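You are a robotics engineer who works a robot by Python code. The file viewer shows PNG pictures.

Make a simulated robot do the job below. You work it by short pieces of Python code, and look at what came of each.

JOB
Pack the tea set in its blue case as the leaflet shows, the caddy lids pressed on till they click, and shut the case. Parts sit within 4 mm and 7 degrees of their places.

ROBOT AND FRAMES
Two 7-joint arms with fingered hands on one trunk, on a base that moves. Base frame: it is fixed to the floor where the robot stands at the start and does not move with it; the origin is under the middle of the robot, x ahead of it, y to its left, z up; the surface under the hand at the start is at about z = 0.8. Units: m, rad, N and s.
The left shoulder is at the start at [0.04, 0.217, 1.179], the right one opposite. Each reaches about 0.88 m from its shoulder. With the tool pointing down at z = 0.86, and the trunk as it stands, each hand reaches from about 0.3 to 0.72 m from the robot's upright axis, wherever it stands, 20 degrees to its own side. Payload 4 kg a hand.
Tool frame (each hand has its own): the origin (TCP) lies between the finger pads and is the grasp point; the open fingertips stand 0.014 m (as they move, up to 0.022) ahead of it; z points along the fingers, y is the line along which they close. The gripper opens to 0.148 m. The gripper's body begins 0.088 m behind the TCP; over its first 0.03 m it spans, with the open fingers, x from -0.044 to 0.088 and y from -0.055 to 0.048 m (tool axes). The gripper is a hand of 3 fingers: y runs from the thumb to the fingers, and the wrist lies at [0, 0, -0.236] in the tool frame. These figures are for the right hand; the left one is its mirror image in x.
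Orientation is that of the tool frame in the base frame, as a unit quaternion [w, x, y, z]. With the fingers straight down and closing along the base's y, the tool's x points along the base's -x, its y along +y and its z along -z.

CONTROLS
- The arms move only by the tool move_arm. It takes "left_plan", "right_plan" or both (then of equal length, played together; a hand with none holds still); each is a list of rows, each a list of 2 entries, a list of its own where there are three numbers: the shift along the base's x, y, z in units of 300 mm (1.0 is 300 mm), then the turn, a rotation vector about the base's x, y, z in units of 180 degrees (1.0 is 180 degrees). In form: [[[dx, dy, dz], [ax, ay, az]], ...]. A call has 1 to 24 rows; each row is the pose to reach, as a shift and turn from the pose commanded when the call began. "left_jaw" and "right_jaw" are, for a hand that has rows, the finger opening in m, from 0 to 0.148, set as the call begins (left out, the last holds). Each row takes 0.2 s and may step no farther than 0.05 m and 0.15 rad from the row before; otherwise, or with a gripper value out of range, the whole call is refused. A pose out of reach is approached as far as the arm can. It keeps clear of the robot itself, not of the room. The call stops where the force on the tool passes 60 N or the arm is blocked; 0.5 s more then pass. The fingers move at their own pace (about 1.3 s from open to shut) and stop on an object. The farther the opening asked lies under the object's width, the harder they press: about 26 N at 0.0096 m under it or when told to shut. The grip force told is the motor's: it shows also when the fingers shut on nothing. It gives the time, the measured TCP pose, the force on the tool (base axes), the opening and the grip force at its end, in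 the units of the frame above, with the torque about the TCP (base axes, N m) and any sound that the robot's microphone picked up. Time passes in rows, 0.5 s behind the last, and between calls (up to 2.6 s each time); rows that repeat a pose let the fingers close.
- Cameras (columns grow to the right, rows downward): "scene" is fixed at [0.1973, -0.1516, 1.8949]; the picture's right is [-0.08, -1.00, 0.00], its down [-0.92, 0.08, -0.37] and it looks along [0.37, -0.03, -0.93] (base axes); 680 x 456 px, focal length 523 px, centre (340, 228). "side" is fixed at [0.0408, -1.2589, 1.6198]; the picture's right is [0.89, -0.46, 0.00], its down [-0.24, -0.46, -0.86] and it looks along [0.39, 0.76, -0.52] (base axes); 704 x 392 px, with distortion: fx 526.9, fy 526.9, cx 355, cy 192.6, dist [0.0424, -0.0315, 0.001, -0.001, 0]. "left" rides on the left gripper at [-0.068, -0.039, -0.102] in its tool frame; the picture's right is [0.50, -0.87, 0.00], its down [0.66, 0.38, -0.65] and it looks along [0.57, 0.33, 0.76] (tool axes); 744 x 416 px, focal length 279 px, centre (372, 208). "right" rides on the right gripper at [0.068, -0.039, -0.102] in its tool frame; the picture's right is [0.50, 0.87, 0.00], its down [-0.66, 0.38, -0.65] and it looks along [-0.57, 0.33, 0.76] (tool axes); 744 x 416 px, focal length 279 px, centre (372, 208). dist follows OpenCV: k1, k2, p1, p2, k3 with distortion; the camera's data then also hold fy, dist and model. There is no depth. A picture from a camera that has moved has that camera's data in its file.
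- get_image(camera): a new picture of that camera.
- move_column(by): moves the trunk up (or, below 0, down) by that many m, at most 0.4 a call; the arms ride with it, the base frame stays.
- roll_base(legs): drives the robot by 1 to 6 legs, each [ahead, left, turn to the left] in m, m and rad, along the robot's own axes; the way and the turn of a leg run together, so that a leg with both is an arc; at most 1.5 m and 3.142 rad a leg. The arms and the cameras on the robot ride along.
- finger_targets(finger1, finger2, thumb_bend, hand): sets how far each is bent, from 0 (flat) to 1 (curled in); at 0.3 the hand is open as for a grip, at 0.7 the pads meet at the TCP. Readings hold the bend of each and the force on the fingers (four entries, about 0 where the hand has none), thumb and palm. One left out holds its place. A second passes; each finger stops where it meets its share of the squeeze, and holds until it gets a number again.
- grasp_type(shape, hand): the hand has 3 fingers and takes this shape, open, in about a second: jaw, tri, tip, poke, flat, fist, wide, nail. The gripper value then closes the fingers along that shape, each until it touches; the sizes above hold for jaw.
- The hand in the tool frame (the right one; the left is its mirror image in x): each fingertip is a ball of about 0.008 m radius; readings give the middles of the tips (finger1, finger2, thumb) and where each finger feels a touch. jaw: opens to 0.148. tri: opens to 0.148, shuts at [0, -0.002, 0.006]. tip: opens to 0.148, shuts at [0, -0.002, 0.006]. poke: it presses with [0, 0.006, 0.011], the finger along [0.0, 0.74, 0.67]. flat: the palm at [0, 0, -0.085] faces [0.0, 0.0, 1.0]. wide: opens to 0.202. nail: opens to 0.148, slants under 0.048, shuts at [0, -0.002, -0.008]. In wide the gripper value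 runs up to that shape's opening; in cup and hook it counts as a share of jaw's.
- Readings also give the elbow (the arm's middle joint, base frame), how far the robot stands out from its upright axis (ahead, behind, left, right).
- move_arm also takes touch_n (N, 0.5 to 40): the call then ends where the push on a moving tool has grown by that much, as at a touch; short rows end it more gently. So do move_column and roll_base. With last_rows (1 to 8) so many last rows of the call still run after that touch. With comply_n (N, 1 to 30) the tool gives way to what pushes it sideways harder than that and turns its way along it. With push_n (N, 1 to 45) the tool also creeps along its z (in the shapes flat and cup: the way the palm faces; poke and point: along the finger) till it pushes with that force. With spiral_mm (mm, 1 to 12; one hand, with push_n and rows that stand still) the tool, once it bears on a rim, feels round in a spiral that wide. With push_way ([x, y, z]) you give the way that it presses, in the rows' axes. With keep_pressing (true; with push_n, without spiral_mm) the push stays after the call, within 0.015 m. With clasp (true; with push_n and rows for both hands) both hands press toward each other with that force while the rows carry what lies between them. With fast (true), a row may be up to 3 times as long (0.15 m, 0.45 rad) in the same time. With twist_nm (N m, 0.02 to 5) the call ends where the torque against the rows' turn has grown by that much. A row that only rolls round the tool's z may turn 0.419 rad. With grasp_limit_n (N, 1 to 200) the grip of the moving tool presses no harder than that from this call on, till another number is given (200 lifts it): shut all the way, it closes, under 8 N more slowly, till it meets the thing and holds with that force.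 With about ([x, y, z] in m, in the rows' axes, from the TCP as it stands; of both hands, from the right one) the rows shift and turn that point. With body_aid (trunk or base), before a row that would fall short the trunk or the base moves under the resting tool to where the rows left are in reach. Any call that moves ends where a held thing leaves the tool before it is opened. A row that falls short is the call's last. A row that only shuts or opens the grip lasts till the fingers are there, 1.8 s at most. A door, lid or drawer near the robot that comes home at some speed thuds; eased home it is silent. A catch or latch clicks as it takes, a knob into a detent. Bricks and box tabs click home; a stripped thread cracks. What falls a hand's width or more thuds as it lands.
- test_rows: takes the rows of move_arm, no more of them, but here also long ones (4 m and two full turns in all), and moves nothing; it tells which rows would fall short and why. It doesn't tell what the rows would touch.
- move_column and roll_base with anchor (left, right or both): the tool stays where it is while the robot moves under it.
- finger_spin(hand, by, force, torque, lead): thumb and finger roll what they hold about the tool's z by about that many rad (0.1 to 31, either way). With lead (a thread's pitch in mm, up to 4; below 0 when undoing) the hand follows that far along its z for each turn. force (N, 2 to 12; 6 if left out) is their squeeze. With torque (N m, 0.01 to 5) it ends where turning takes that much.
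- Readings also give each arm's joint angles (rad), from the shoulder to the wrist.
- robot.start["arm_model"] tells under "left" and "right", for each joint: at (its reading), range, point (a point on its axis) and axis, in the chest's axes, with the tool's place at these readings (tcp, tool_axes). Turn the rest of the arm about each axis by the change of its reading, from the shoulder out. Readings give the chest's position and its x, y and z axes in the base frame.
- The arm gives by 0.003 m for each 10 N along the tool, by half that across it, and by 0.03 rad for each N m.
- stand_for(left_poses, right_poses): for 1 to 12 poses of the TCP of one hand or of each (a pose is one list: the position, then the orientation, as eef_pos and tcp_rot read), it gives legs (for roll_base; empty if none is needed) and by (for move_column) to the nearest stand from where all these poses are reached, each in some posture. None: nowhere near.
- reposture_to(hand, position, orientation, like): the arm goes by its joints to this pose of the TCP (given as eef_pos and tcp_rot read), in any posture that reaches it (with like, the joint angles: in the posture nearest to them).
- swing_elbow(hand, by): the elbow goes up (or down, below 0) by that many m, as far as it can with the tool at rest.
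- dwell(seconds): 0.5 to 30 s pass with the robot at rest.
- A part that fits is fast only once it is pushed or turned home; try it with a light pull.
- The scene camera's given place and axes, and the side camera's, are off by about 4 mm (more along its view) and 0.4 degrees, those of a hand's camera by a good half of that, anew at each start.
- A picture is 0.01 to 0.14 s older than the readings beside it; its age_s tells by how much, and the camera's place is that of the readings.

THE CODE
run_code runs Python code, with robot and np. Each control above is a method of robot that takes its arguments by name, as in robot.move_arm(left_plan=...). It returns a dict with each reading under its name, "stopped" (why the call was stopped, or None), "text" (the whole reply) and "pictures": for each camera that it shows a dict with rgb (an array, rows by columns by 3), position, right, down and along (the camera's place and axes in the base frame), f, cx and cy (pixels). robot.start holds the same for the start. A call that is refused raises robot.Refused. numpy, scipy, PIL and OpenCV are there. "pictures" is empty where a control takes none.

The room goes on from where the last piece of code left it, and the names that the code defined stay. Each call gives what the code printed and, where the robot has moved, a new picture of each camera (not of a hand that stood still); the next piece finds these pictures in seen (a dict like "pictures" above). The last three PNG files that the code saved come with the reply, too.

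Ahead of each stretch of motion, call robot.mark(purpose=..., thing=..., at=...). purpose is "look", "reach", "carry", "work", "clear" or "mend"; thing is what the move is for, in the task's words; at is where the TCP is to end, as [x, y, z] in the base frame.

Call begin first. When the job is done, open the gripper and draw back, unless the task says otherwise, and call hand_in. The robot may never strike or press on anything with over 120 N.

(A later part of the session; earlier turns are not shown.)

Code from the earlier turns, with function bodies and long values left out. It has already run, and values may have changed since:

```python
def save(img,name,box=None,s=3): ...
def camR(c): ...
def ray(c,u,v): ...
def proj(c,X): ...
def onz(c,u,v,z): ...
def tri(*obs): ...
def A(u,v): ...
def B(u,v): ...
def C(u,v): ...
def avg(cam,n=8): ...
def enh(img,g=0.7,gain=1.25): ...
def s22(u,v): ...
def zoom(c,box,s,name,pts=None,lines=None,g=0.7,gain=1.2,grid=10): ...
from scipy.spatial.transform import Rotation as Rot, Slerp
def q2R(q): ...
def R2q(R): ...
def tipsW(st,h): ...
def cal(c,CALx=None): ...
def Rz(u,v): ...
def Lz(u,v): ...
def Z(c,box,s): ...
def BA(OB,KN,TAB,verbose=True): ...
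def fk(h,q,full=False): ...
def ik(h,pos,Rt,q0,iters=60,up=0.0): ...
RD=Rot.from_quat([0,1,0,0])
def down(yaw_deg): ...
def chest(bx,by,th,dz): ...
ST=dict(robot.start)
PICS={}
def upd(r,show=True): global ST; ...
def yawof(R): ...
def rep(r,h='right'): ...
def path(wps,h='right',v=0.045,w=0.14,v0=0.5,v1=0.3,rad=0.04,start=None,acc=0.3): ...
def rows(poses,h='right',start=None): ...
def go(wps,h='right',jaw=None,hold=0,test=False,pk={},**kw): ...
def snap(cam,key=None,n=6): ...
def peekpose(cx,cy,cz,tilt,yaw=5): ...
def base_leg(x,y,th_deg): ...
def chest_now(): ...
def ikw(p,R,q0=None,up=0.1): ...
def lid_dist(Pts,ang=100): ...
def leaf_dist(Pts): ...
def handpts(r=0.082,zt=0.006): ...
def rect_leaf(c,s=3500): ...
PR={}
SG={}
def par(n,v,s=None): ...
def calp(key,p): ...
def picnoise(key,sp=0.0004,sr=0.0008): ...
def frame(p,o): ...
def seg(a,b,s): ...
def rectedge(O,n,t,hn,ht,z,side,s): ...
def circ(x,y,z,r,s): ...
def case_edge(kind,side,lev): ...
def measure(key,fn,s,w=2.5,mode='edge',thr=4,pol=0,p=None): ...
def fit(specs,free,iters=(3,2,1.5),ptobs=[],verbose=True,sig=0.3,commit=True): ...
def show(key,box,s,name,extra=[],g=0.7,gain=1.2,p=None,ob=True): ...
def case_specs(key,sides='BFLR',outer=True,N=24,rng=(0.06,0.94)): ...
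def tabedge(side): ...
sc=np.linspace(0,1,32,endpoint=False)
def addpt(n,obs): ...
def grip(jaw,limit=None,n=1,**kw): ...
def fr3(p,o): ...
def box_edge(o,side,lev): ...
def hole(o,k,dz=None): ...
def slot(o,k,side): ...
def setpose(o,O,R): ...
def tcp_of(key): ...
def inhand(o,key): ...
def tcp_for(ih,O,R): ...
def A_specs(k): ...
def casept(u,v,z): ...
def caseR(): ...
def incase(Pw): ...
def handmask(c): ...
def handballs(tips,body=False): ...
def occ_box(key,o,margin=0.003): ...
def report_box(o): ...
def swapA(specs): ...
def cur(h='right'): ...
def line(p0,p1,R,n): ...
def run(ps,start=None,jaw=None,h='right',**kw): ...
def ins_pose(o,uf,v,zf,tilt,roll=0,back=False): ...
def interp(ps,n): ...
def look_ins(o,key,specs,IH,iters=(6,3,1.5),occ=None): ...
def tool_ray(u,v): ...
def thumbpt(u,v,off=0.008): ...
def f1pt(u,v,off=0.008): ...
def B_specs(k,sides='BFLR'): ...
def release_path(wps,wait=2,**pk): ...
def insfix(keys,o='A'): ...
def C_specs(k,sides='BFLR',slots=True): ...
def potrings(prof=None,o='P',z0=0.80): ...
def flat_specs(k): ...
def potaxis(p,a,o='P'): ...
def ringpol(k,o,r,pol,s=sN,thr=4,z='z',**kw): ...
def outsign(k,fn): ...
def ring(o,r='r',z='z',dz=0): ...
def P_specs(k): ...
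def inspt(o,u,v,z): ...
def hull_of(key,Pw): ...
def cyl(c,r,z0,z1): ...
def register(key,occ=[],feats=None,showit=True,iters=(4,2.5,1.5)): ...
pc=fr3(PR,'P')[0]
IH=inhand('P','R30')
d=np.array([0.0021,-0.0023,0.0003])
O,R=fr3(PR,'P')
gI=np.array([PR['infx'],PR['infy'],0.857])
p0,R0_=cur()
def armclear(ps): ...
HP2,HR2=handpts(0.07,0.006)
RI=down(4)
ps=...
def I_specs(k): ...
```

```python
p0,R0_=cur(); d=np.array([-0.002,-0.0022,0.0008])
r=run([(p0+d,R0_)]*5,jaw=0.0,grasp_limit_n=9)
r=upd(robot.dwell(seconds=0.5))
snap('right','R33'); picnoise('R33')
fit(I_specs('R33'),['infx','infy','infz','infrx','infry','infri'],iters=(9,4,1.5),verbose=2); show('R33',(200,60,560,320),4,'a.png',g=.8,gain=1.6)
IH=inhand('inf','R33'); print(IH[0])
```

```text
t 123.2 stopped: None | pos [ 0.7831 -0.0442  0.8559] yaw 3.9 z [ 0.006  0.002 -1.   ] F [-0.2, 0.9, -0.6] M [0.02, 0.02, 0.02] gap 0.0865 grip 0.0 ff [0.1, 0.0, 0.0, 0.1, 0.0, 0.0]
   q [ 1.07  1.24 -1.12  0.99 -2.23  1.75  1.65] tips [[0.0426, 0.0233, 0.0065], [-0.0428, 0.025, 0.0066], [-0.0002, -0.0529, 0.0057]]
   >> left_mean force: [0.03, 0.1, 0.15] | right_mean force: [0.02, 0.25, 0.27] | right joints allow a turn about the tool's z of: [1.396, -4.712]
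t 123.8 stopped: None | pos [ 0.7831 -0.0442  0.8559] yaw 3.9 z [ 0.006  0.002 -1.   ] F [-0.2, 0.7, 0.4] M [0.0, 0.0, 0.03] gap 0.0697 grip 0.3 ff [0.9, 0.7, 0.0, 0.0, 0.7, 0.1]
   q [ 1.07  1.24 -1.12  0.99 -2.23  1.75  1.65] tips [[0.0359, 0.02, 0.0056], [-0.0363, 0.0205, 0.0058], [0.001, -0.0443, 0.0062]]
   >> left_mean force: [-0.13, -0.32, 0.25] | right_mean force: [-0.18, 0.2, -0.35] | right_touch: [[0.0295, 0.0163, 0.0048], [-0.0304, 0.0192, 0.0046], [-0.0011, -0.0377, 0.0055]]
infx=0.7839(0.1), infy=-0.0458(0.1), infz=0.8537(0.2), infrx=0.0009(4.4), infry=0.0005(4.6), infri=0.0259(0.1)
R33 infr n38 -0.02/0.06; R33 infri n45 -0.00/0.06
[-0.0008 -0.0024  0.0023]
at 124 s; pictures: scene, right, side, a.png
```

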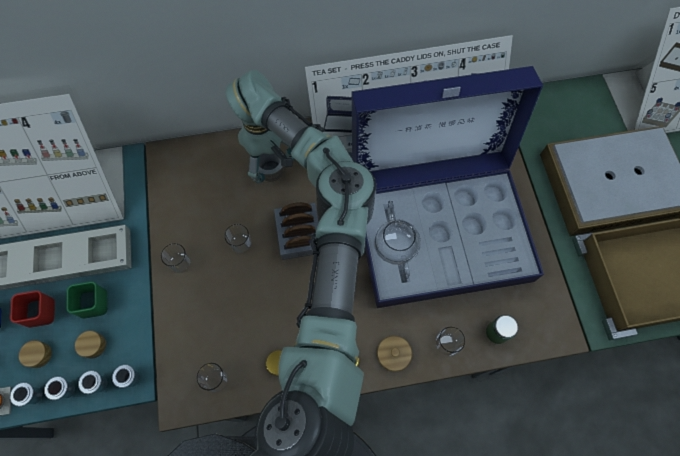

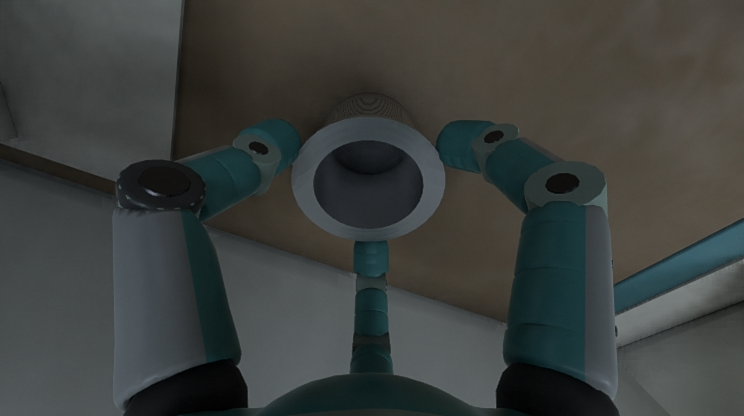

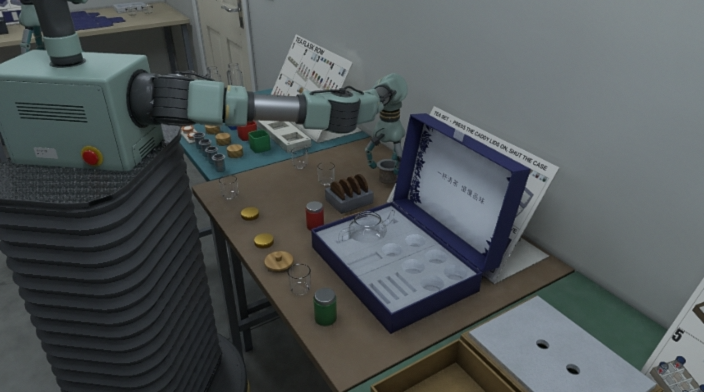

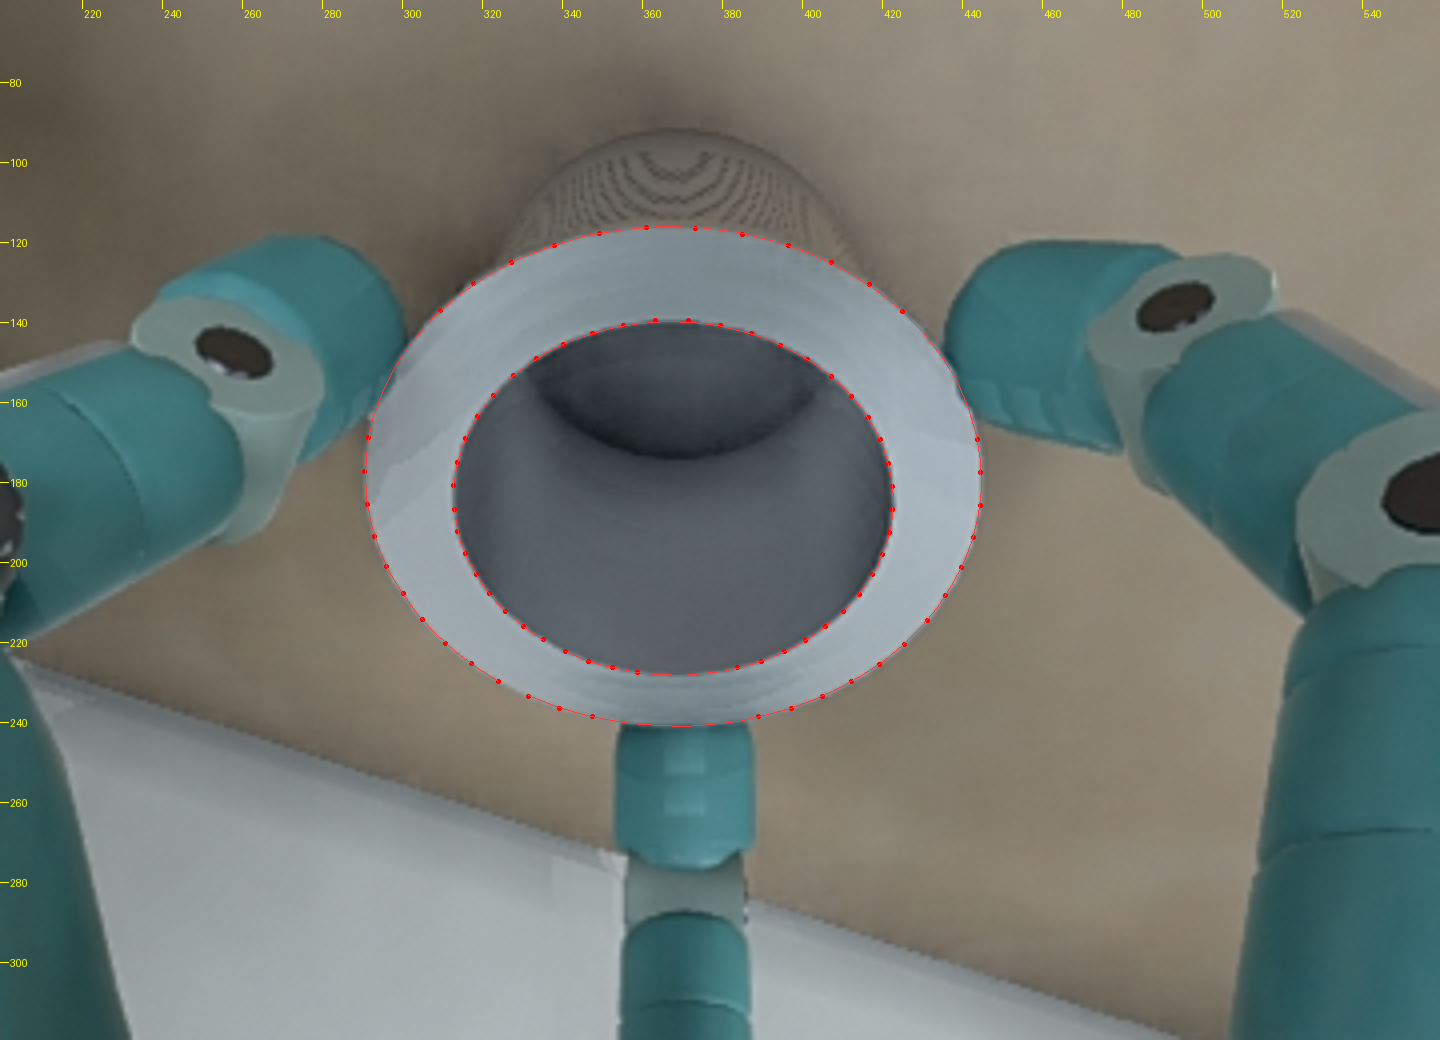

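```python
r=upd(robot.dwell(seconds=0.5))
O,R=fr3(PR,'P'); setpose('P',np.array([O[0],O[1],0.8822]),Rot.from_euler('z',PR['Ba']))
fit([(k,'P',ring('P'),sc,dict(mode='dark',thr=4)) for k in ('S32','D32')],['Px','Py'],iters=(2,1.5),verbose=2,commit=False)
show('S32',(360,190,440,290),9,'a.png')
if min(ST['right_finger forces'][i] for i in(0,1,4))>3:
    ph,Rh=tcp_for(IH,np.array([PR['Px'],PR['Py'],0.8822+0.0536+0.010]),Rot.from_euler('z',PR['infa'])); p0,R0_=cur()
    wp=[(p0+[-0.005,0,0.125],R0_,0.04),(np.array([0.62,-0.12,0.995]),None,0.08),(ph+[0,0,0.045],Rh,0.03),(ph,Rh)]
    robot.mark(purpose='carry',thing='infuser',at=(ph-[0,0,0.062]).round(4).tolist())
    r=go(wp,pk=dict(v=0.04,v0=0.3))
    snap('right','R34',10); picnoise('R34')
```

```text
t 124.3 stopped: None | pos [ 0.7831 -0.0442  0.8557] yaw 3.9 z [ 0.006  0.002 -1.   ] F [-0.9, 0.4, -0.4] M [0.02, 0.03, -0.01] gap 0.0609 grip 9.0 ff [3.9, 4.0, 0.0, 0.0, 2.7, 0.1]
   q [ 1.07  1.23 -1.12  0.99 -2.23  1.75  1.65] tips [[0.029, 0.016, 0.0048], [-0.0297, 0.0169, 0.004], [0.0003, -0.0394, 0.0053]]
   >> left_mean force: [-0.2, -0.27, -0.12] | right_mean force: [0.04, 0.31, -0.54] | right_touch: [[0.0261, 0.0139, 0.0022], [-0.0257, 0.015, 0.0029], [0.0, -0.0342, 0.0]]
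Px=0.5671(0.3), Py=-0.3110(0.4)
S32 P n31 -0.13/0.10; D32 P n27 -0.25/0.40
at 124 s; pictures: scene, right, side, a.png
```

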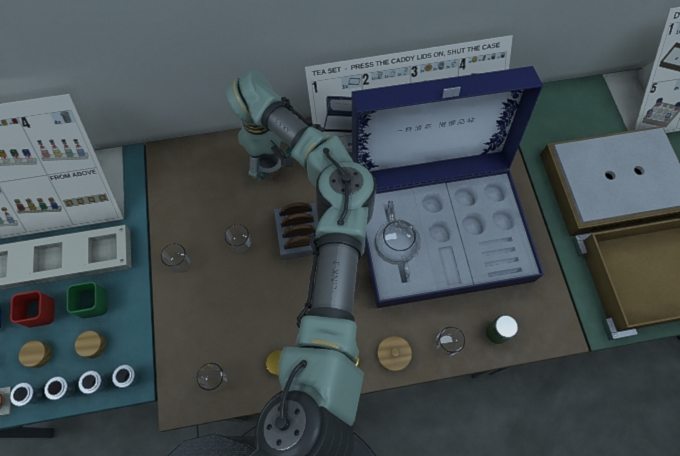

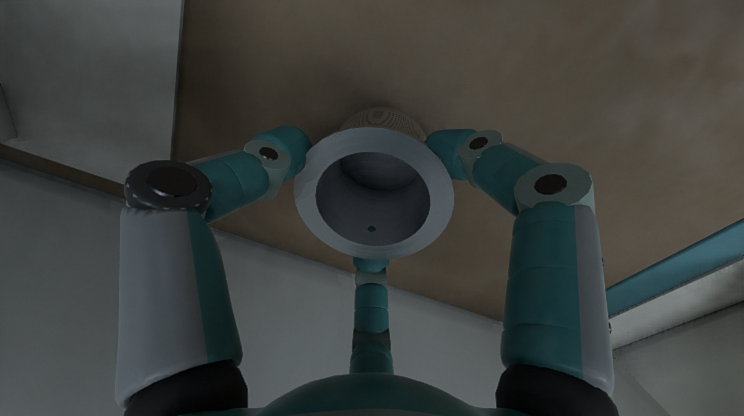

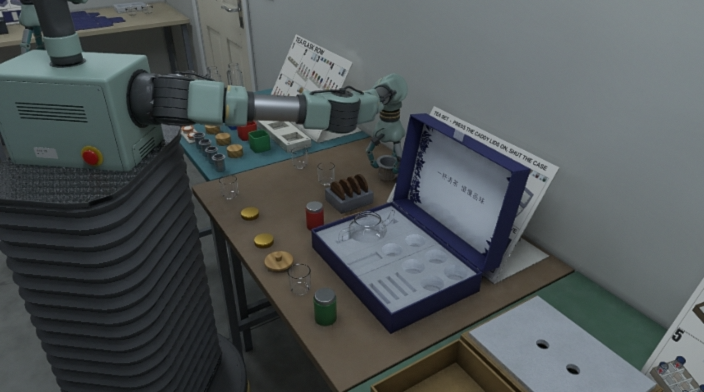

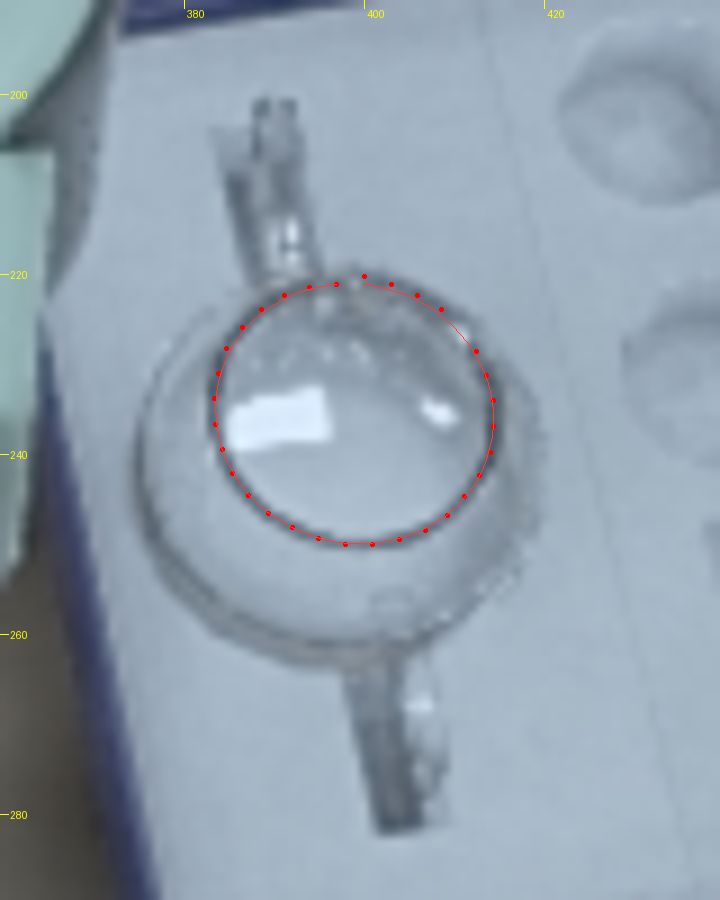

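```python
c=snap('right','inf3',6); picnoise('inf3')
print({k:v for k,v in ST.items() if k.startswith('right') or k in('time',)})
print({k:round(v,4) for k,v in PR.items() if k.startswith('inf') and '_' not in k})
print({k:SG[k] for k in SG if k.startswith('inf') and '_' not in k})
print(list(PICS.keys()))
zoom(c,(0,0,744,416),2,'a.png',grid=20)
s=snap('scene','sc_n',6); zoom(s,(0,0,680,456),2,'b.png',grid=20)
s=snap('side','sd_n',6); zoom(s,(0,0,704,392),2,'c.png',grid=20)
```

```text
{'right_eef_pos': [0.7831, -0.0442, 0.8557], 'right_tcp_rot': [0.003, -0.034, 0.999, 0.001], 'right_wrist_force': [-0.9, 0.4, -0.4], 'right_moment': [0.02, 0.03, -0.01], 'right_finger_gap': 0.0609, 'right_grasp_force': 9.0, 'right_shape': 'wide', 'right_bend': [0.57, 0.56, 0.52], 'right_finger forces': [3.9, 4.0, 0.0, 0.0, 2.7, 0.1], 'right_fingertips': [[0.029, 0.016, 0.0048], [-0.0297, 0.0169, 0.004], [0.0003, -0.0394, 0.0053]], 'right_joint angles': [1.066, 1.234, -1.117, 0.99, -2.231, 1.749, 1.646], 'right_elbow': [0.547, -0.1994, 1.1314], "right joints allow a turn about the tool's z of": [1.396, -4.712], 'right_mean force': [0.04, 0.31, -0.54], 'right_touch': [[0.0261, 0.0139, 0.0022], [-0.0257, 0.015, 0.0029], [0.0, -0.0342, 0.0]]}
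{'infx': np.float64(0.7839), 'infy': np.float64(-0.0458), 'infz': np.float64(0.8537), 'infr': np.float64(0.0361), 'infri': np.float64(0.0259), 'infa': 0.0, 'infrx': np.float64(0.0009), 'infry': np.float64(0.0005)}
{'infx': None, 'infy': None, 'infz': None, 'infr': None, 'infri': None, 'infa': None, 'infrx': (0.0, 0.01), 'infry': (0.0, 0.01)}
['S0', 'D0', 'R0', 'L0', 'L1', 'S1', 'R1', 'S2', 'D2', 'R2', 'S3', 'D3', 'R3', 'S4', 'D4', 'R4', 'R5', 'R6', 'S6', 'D6', 'R6c', 'R7', 'S7', 'D7', 'R7c', 'R8', 'R8c', 'R9', 'S9', 'R10', 'S10', 'D10', 'R11', 'R12', 'S12', 'D12', 'R13', 'R13c', 'R14', 'R14c', 'R15', 'S15', 'D15', 'R16', 'S16', 'D16', 'R17', 'R18', 'S18', 'D18', 'R19', 'R20', 'S20', 'D20', 'R21', 'S21', 'D21', 'S22', 'D22', 'R22', 'R22c', 'S23', 'D23', 'R23', 'R23c', 'S24', 'D24', 'R25', 'S25', 'D25', 'R26', 'S26', 'D26', 'R27', 'R28', 'R29', 'S29', 'D29', 'R29c', 'R30', 'R30c', 'R31', 'R31c', 'R32', 'S32', 'D32', 'R33', 'inf3']
at 124 s; pictures: a.png, b.png, c.png
```

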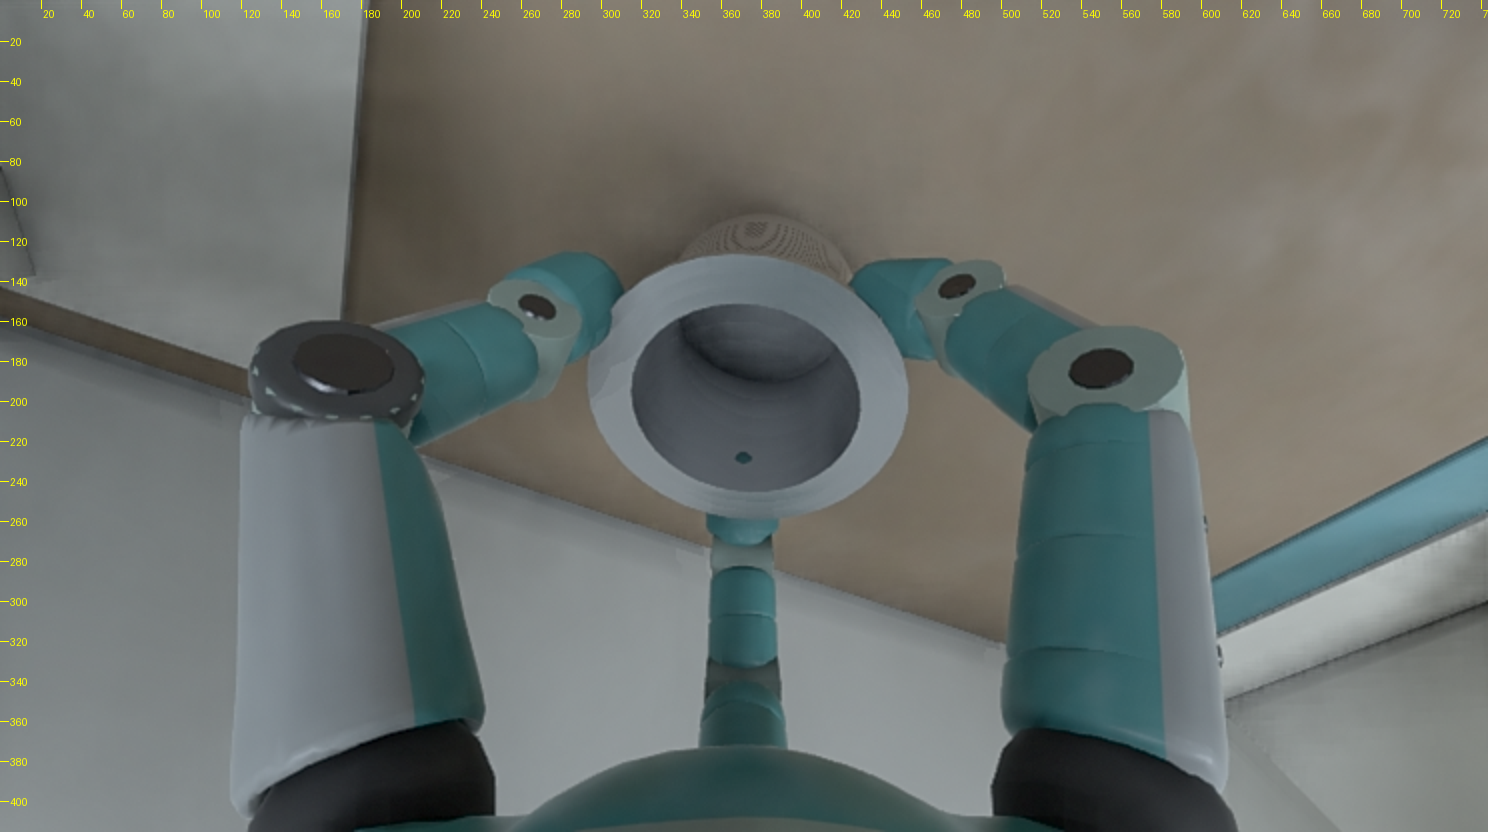

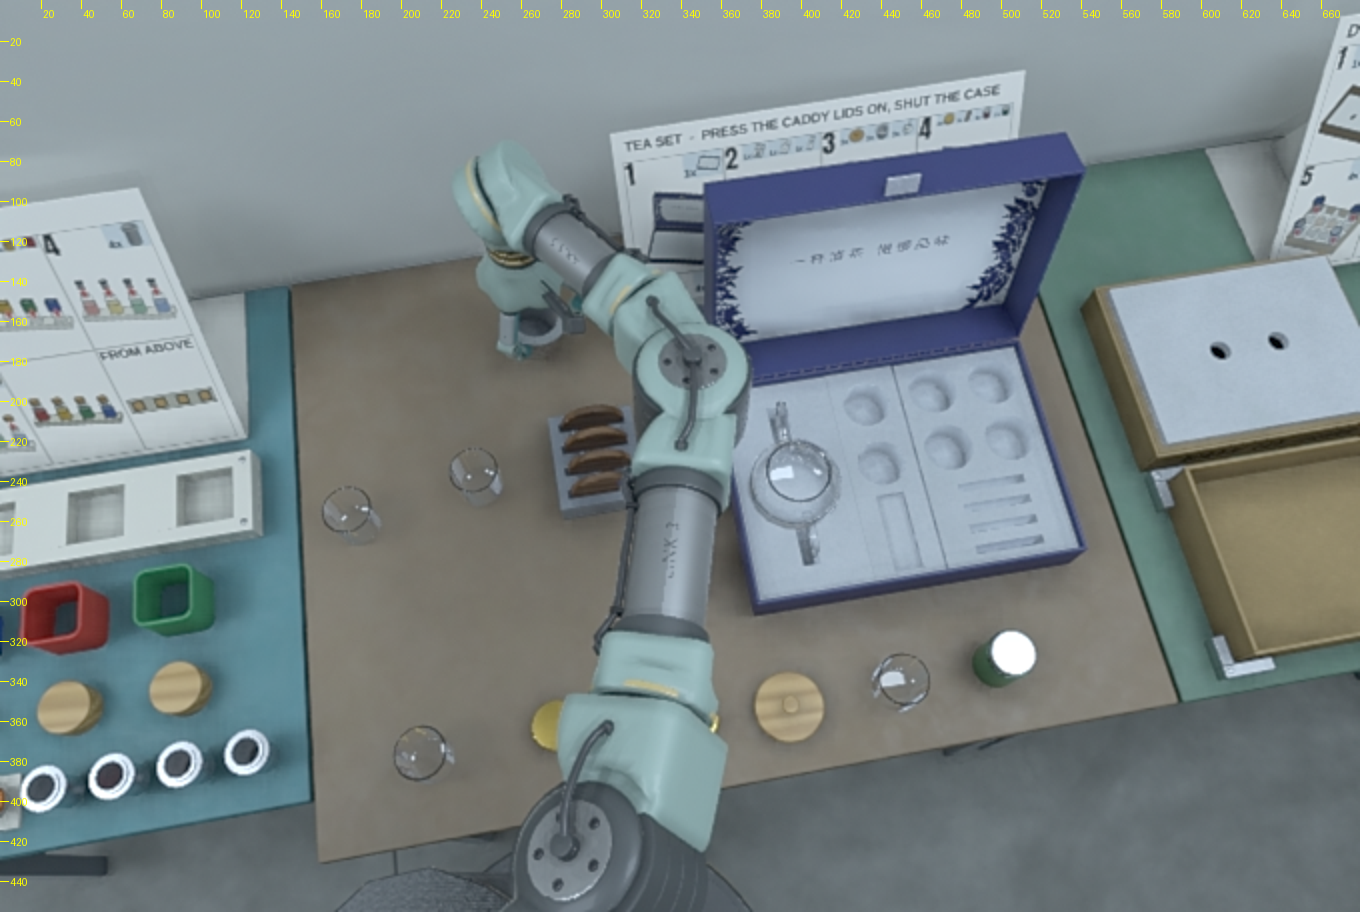

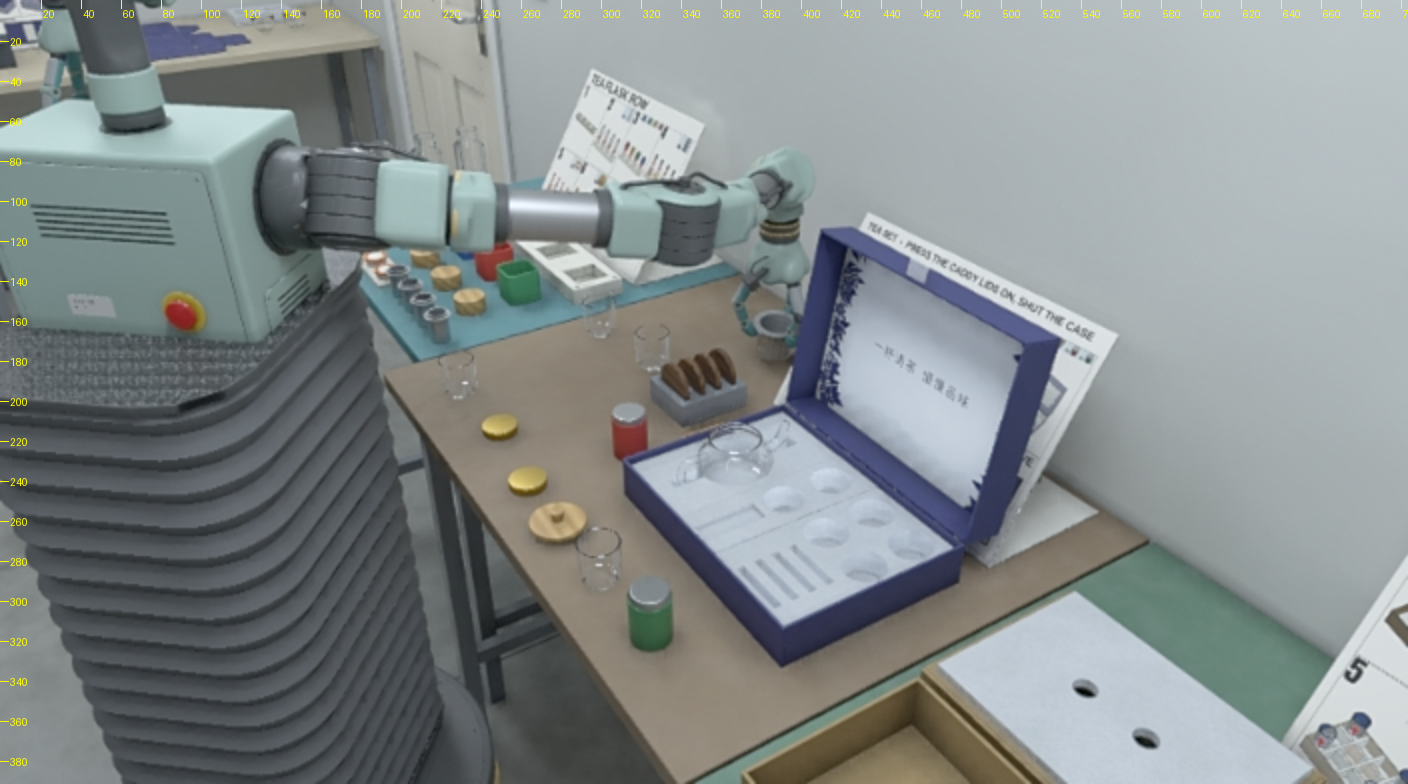

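```python
SG['infrx']=(0,0.2); SG['infry']=(0,0.2)
c=calp('inf3',PR)
# initial guess from flange ellipse
from scipy.optimize import least_squares
pts=np.array([(293.5,185),(453,185),(372,127),(372,258.5),(315,145),(430,145),(310,228),(435,230)])
def r0(x):
    q=dict(PR); q.update(infx=x[0],infy=x[1],infz=x[2],infrx=x[3],infry=x[4]); uv=proj(c,ring('inf','r')(q,np.linspace(0,1,400)))
    return np.r_[[np.linalg.norm(uv-p,axis=1).min() for p in pts],x[3]*3,x[4]*3]
s_=least_squares(r0,[0.783,-0.044,0.860,0,0],x_scale=[1e-3]*3+[.02]*2,diff_step=None); print(s_.x,s_.fun.round(1))
PR.update(infx=s_.x[0],infy=s_.x[1],infz=s_.x[2],infrx=s_.x[3],infry=s_.x[4])
PICS['inf3']['mask']=np.zeros((416,744),bool)
fit(I_specs('inf3'),['infx','infy','infz','infrx','infry'],iters=(5,3,2,1.5),verbose=2)
show('inf3',(270,90,480,280),6,'a.png')
IH=inhand('inf','inf3'); print(IH[0],np.degrees((IH[1]*RD.inv()).as_rotvec()), tcp_of('inf3')[0])
print({k:round(v,4) for k,v in PR.items() if k.startswith('P') and '_' not in k})
```

```text
[ 0.784  -0.043   0.8607  0.0496 -0.0495] [ 0.5  0.8  1.5  2.2  0.8  0.4  1.6  1.6  0.1 -0.1]
infx=0.7839(0.1), infy=-0.0438(0.1), infz=0.8628(0.2), infrx=0.1247(4.9), infry=-0.0017(5.0)
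inf3 infr n46 -0.01/0.07; inf3 infri n48 0.03/0.06
[-0.001  -0.0003 -0.0069] [-6.9992 -0.1105  3.8269] [ 0.783  -0.0435  0.856 ]
{'Px': 0.5656, 'Py': -0.311, 'Pz': 0.8822, 'Pr': np.float64(0.032), 'Pro': np.float64(0.0338), 'Pri': np.float64(0.031), 'Pa': 0.0813, 'Prx': 0.0, 'Pry': 0.0}
at 124 s; pictures: a.png
```

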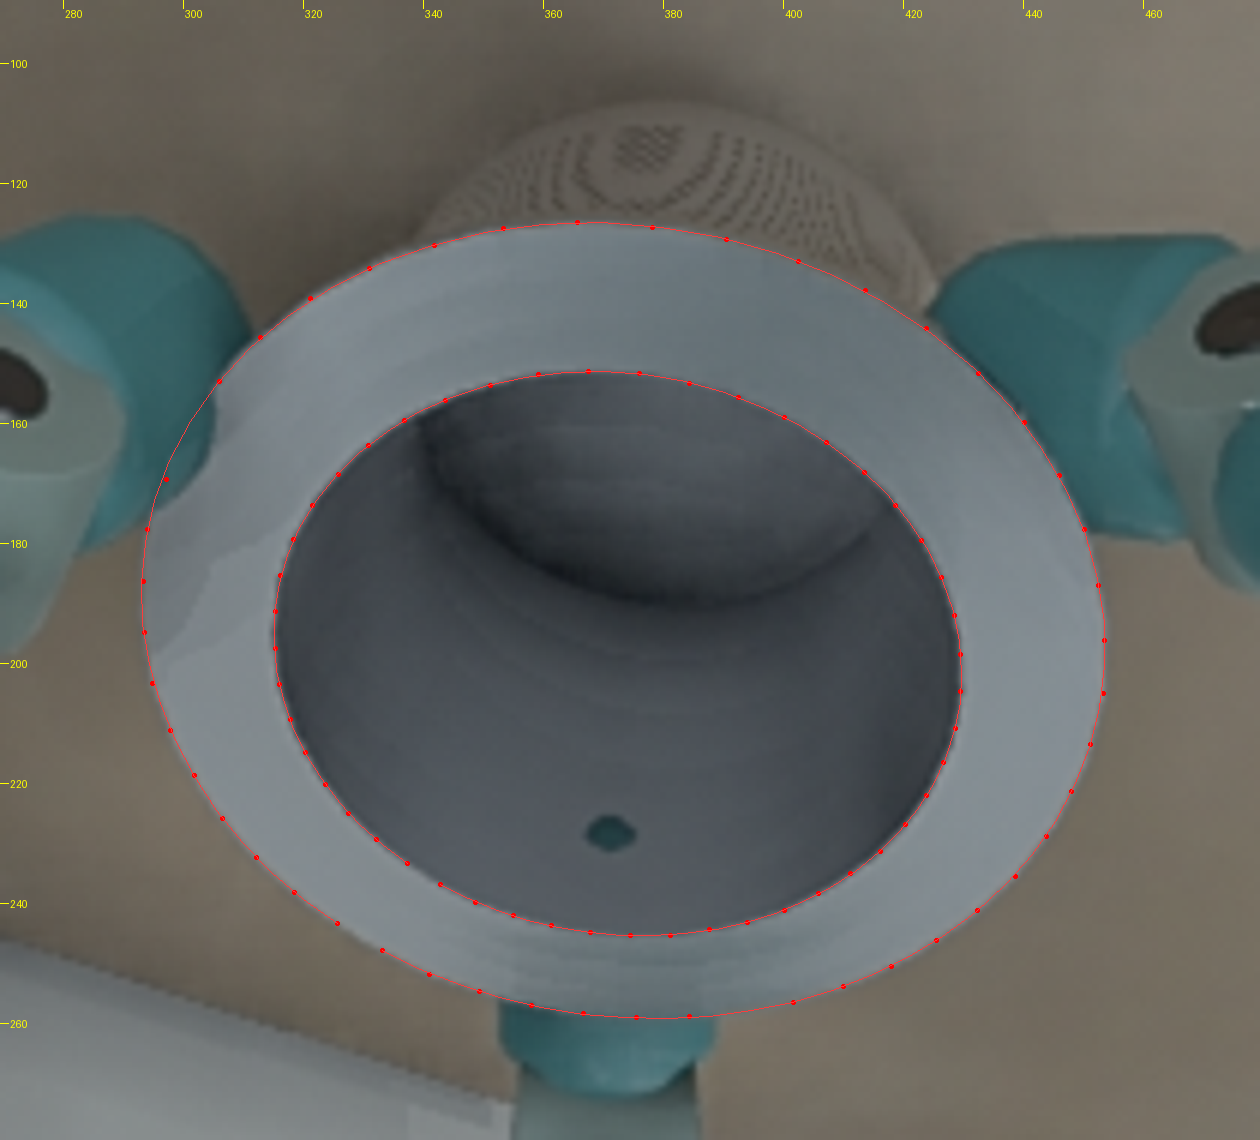

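```python
p0,R0=cur()
Rh=down(4)
hov=np.array([PR['Px'],PR['Py'],0.955])
wps=[(p0+[-0.005,0,0.115],R0,0.06),([0.62,-0.12,0.99],Rh,0.08),(hov+[0,0.01,0.03],Rh,0.03),(hov,Rh)]
ps=path(wps,v=0.035,v0=0.2)
print(len(ps),armclear(ps))
go(wps,test=True,pk=dict(v=0.035,v0=0.2))
```

```text
17 [0.0633 0.0268]
17 rows; every row is in reach
right fingertips at the last pose, as now bent (base frame): [[0.536, -0.298, 0.952], [0.595, -0.293, 0.953], [0.568, -0.35, 0.952]]
at 124 s; pictures: scene, side
```

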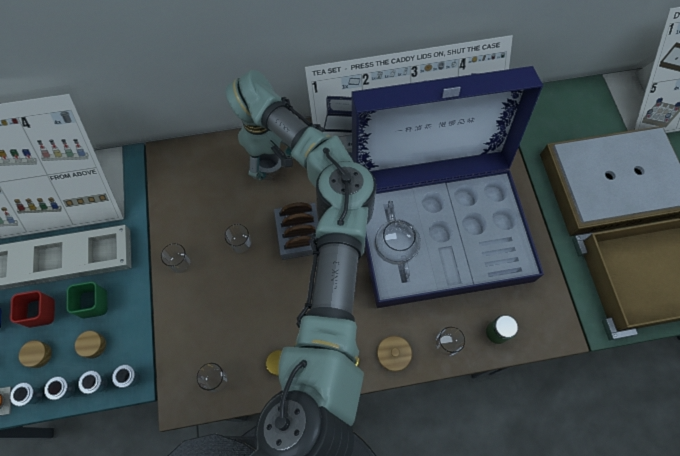

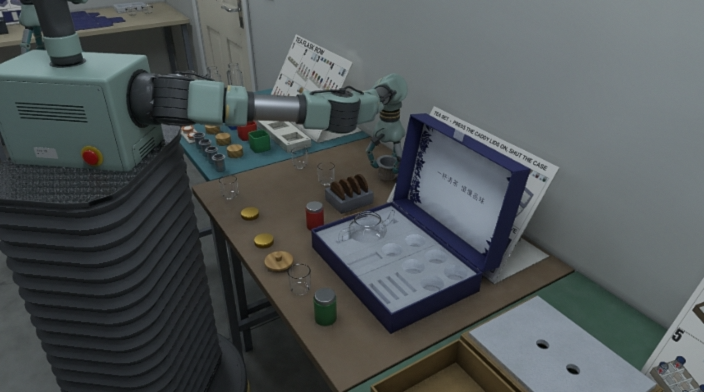

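```python
robot.mark(purpose='carry',thing='infuser',at=[float(PR['Px']),float(PR['Py']),0.895])
r=go(wps,pk=dict(v=0.035,v0=0.2))
c=snap('right','R34',6); picnoise('R34'); zoom(c,(0,0,744,416),2,'a.png',grid=20)
snap('scene','S34',6); snap('side','D34',6);
```

```text
t 128.3 stopped: None | pos [ 0.5675 -0.3102  0.9574] yaw 3.7 z [-0.002 -0.    -1.   ] F [0.3, -0.1, -1.1] M [0.0, 0.01, -0.04] gap 0.0544 grip 8.9 ff [7.4, 8.2, 0.0, 0.0, 3.1, 0.2]
   q [ 1.4   2.25 -1.51  1.93 -2.04  1.77  1.6 ] tips [[0.0282, 0.0158, 0.0052], [-0.0278, 0.0161, 0.005], [-0.0002, -0.0336, 0.005]]
   >> right_touch: [[0.0235, 0.0134, 0.0025], [-0.0256, 0.0153, 0.0018], [0.0005, -0.0313, -0.0041]] | right joints allow a turn about the tool's z of: [1.92, -4.712]
at 128 s; pictures: scene, right, side, a.png
```

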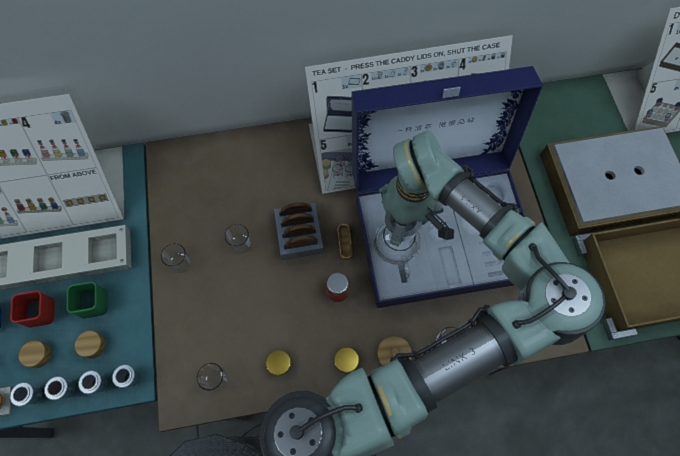

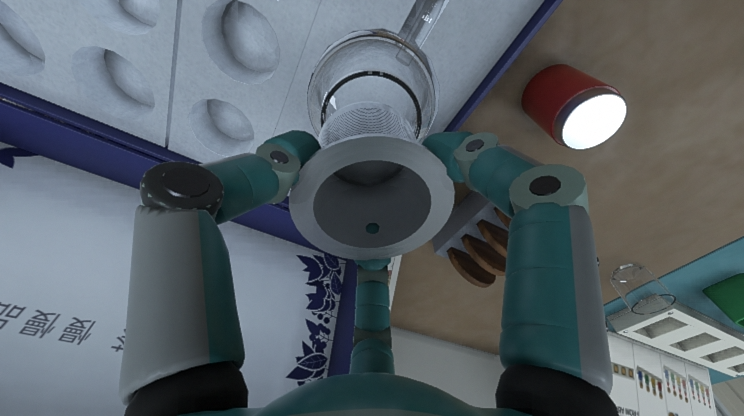

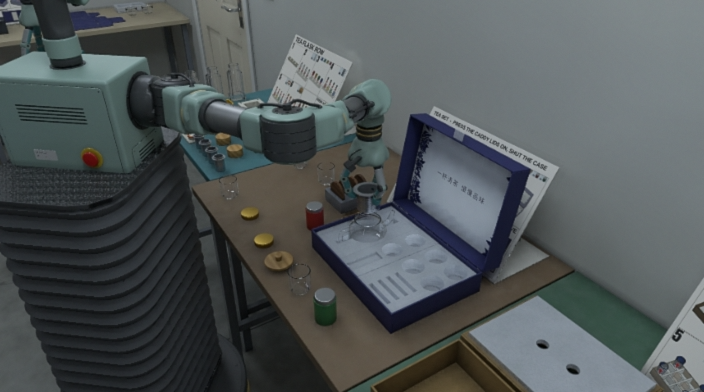

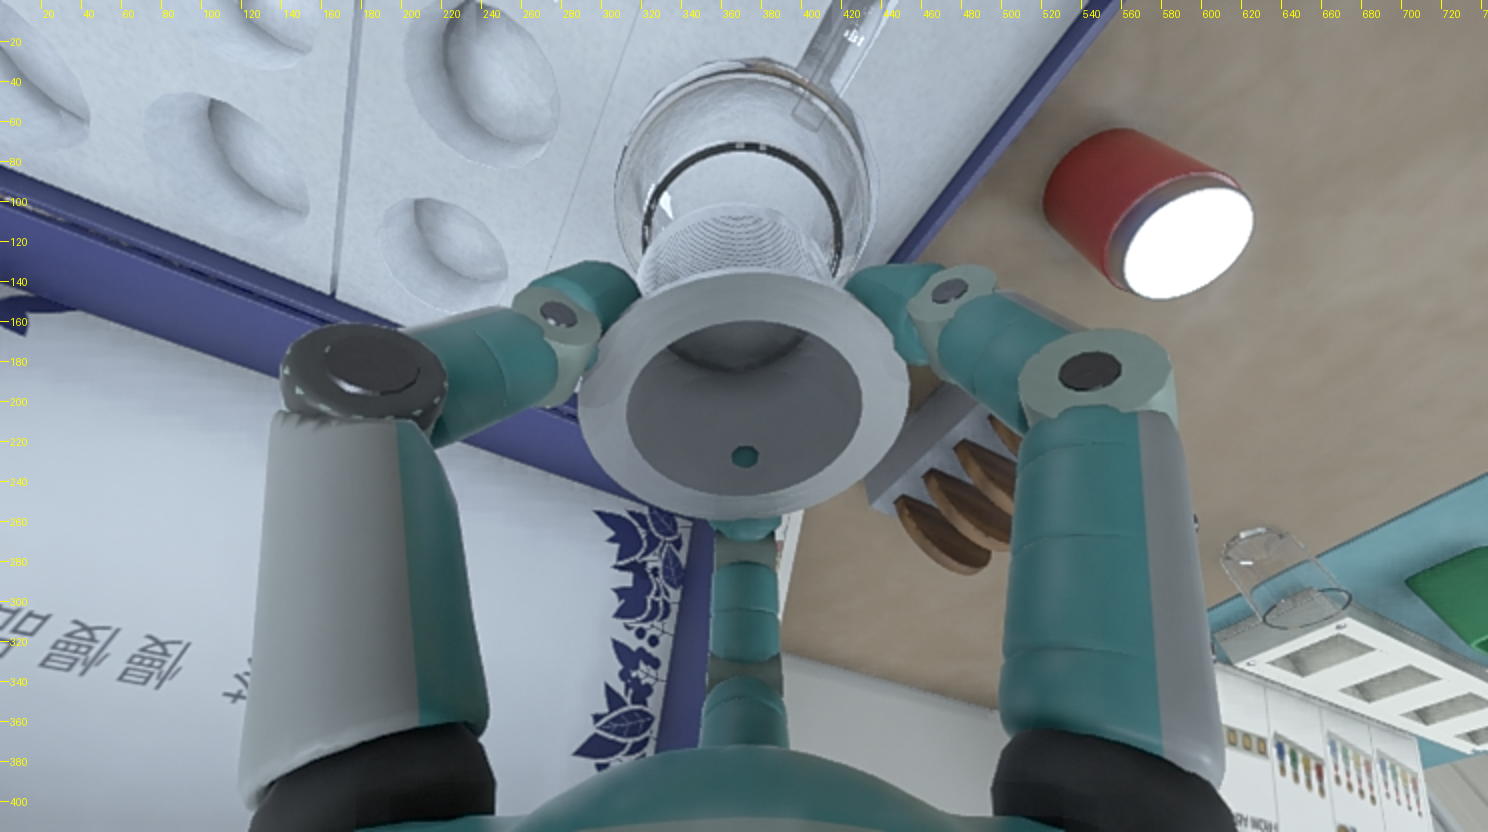

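```python
key='R34'
pt,Rt=tcp_of(key); setpose('inf',pt+Rt.apply([0,0,-0.009]),Rot.identity())
c=calp(key,PR); PICS[key]['mask']=np.zeros((416,744),bool)
pts=np.array([(289,200),(453,197),(372,136),(372,258),(315,150),(430,150),(310,238),(435,232)])
s_=least_squares(r0,[PR['infx'],PR['infy'],PR['infz'],0,0],x_scale=[1e-3]*3+[.02]*2); PR.update(infx=s_.x[0],infy=s_.x[1],infz=s_.x[2],infrx=s_.x[3],infry=s_.x[4])
fit(I_specs(key),['infx','infy','infz','infrx','infry'],iters=(5,3,2,1.5),verbose=2)
IH=inhand('inf',key); print(IH[0],np.degrees((IH[1]*RD.inv()).as_rotvec()), pt)
show(key,(270,20,480,280),4,'b.png')
O,R=fr3(PR,'inf')
infpts=np.vstack([O+R.apply(circ(0,0,0,.037,np.linspace(0,1,24))),O+R.apply(circ(0,0,-.054,.028,np.linspace(0,1,24)))])
keep={k:PR[k] for k in PR if k.startswith('inf') and '_' not in k}
register(key,[infpts],showit=True)
P0=dict(PR)
PICS[key+'c']['mask']=handmask(PICS[key+'c'])
fit(P_specs(key+'c'),['Px','Py'],verbose=2,commit=False); show(key+'c',(270,20,480,200),5,'c.png')
fit(I_specs(key),['infx','infy','infz','infrx','infry'],iters=(3,2,1.5),verbose=2)
O,R=fr3(PR,'inf'); print('bottom',O+R.apply([0,0,-.0536]))
```

```text
infx=0.5681(0.1), infy=-0.3108(0.1), infz=0.9685(0.2), infrx=-0.0741(4.1), infry=-0.0093(4.4)
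R34 infr n36 -0.03/0.09; R34 infri n48 0.03/0.05
[-0.0008  0.     -0.0108] [ 4.1851 -0.4778  3.8092] [ 0.5673 -0.3109  0.9576]
R34c_0=0.0008(0.2), R34c_1=-0.0000(0.2), R34c_2=0.0008(0.2), R34c_3=-0.0000(0.9), R34c_4=0.0010(0.8), R34c_5=-0.0004(0.6)
R34c h1 n23 -0.09/0.50; R34c h2 n24 0.17/0.47; R34c q1 n12 -0.15/0.35; R34c q2 n22 -0.60/0.27; R34c q4 n7 -0.76/0.16; R34c h3 n24 0.02/0.56; R34c AB n10 0.09/0.03; R34c CB n23 -0.07/0.06; R34c BL n13 -0.11/0.03; R34c coL n8 0.76/0.17
Px=0.5673(0.1), Py=-0.3114(0.1)
R34c Pro n25 0.15/0.08; R34c Pri n24 -0.10/0.06
infx=0.5681(0.1), infy=-0.3098(0.1), infz=0.9678(0.2), infrx=-0.0738(4.1), infry=-0.0091(4.4)
R34 infr n36 -0.02/0.09; R34 infri n48 0.03/0.05
bottom [ 0.5685 -0.3137  0.9144]
at 128 s; pictures: b.png, a.png, c.png
```

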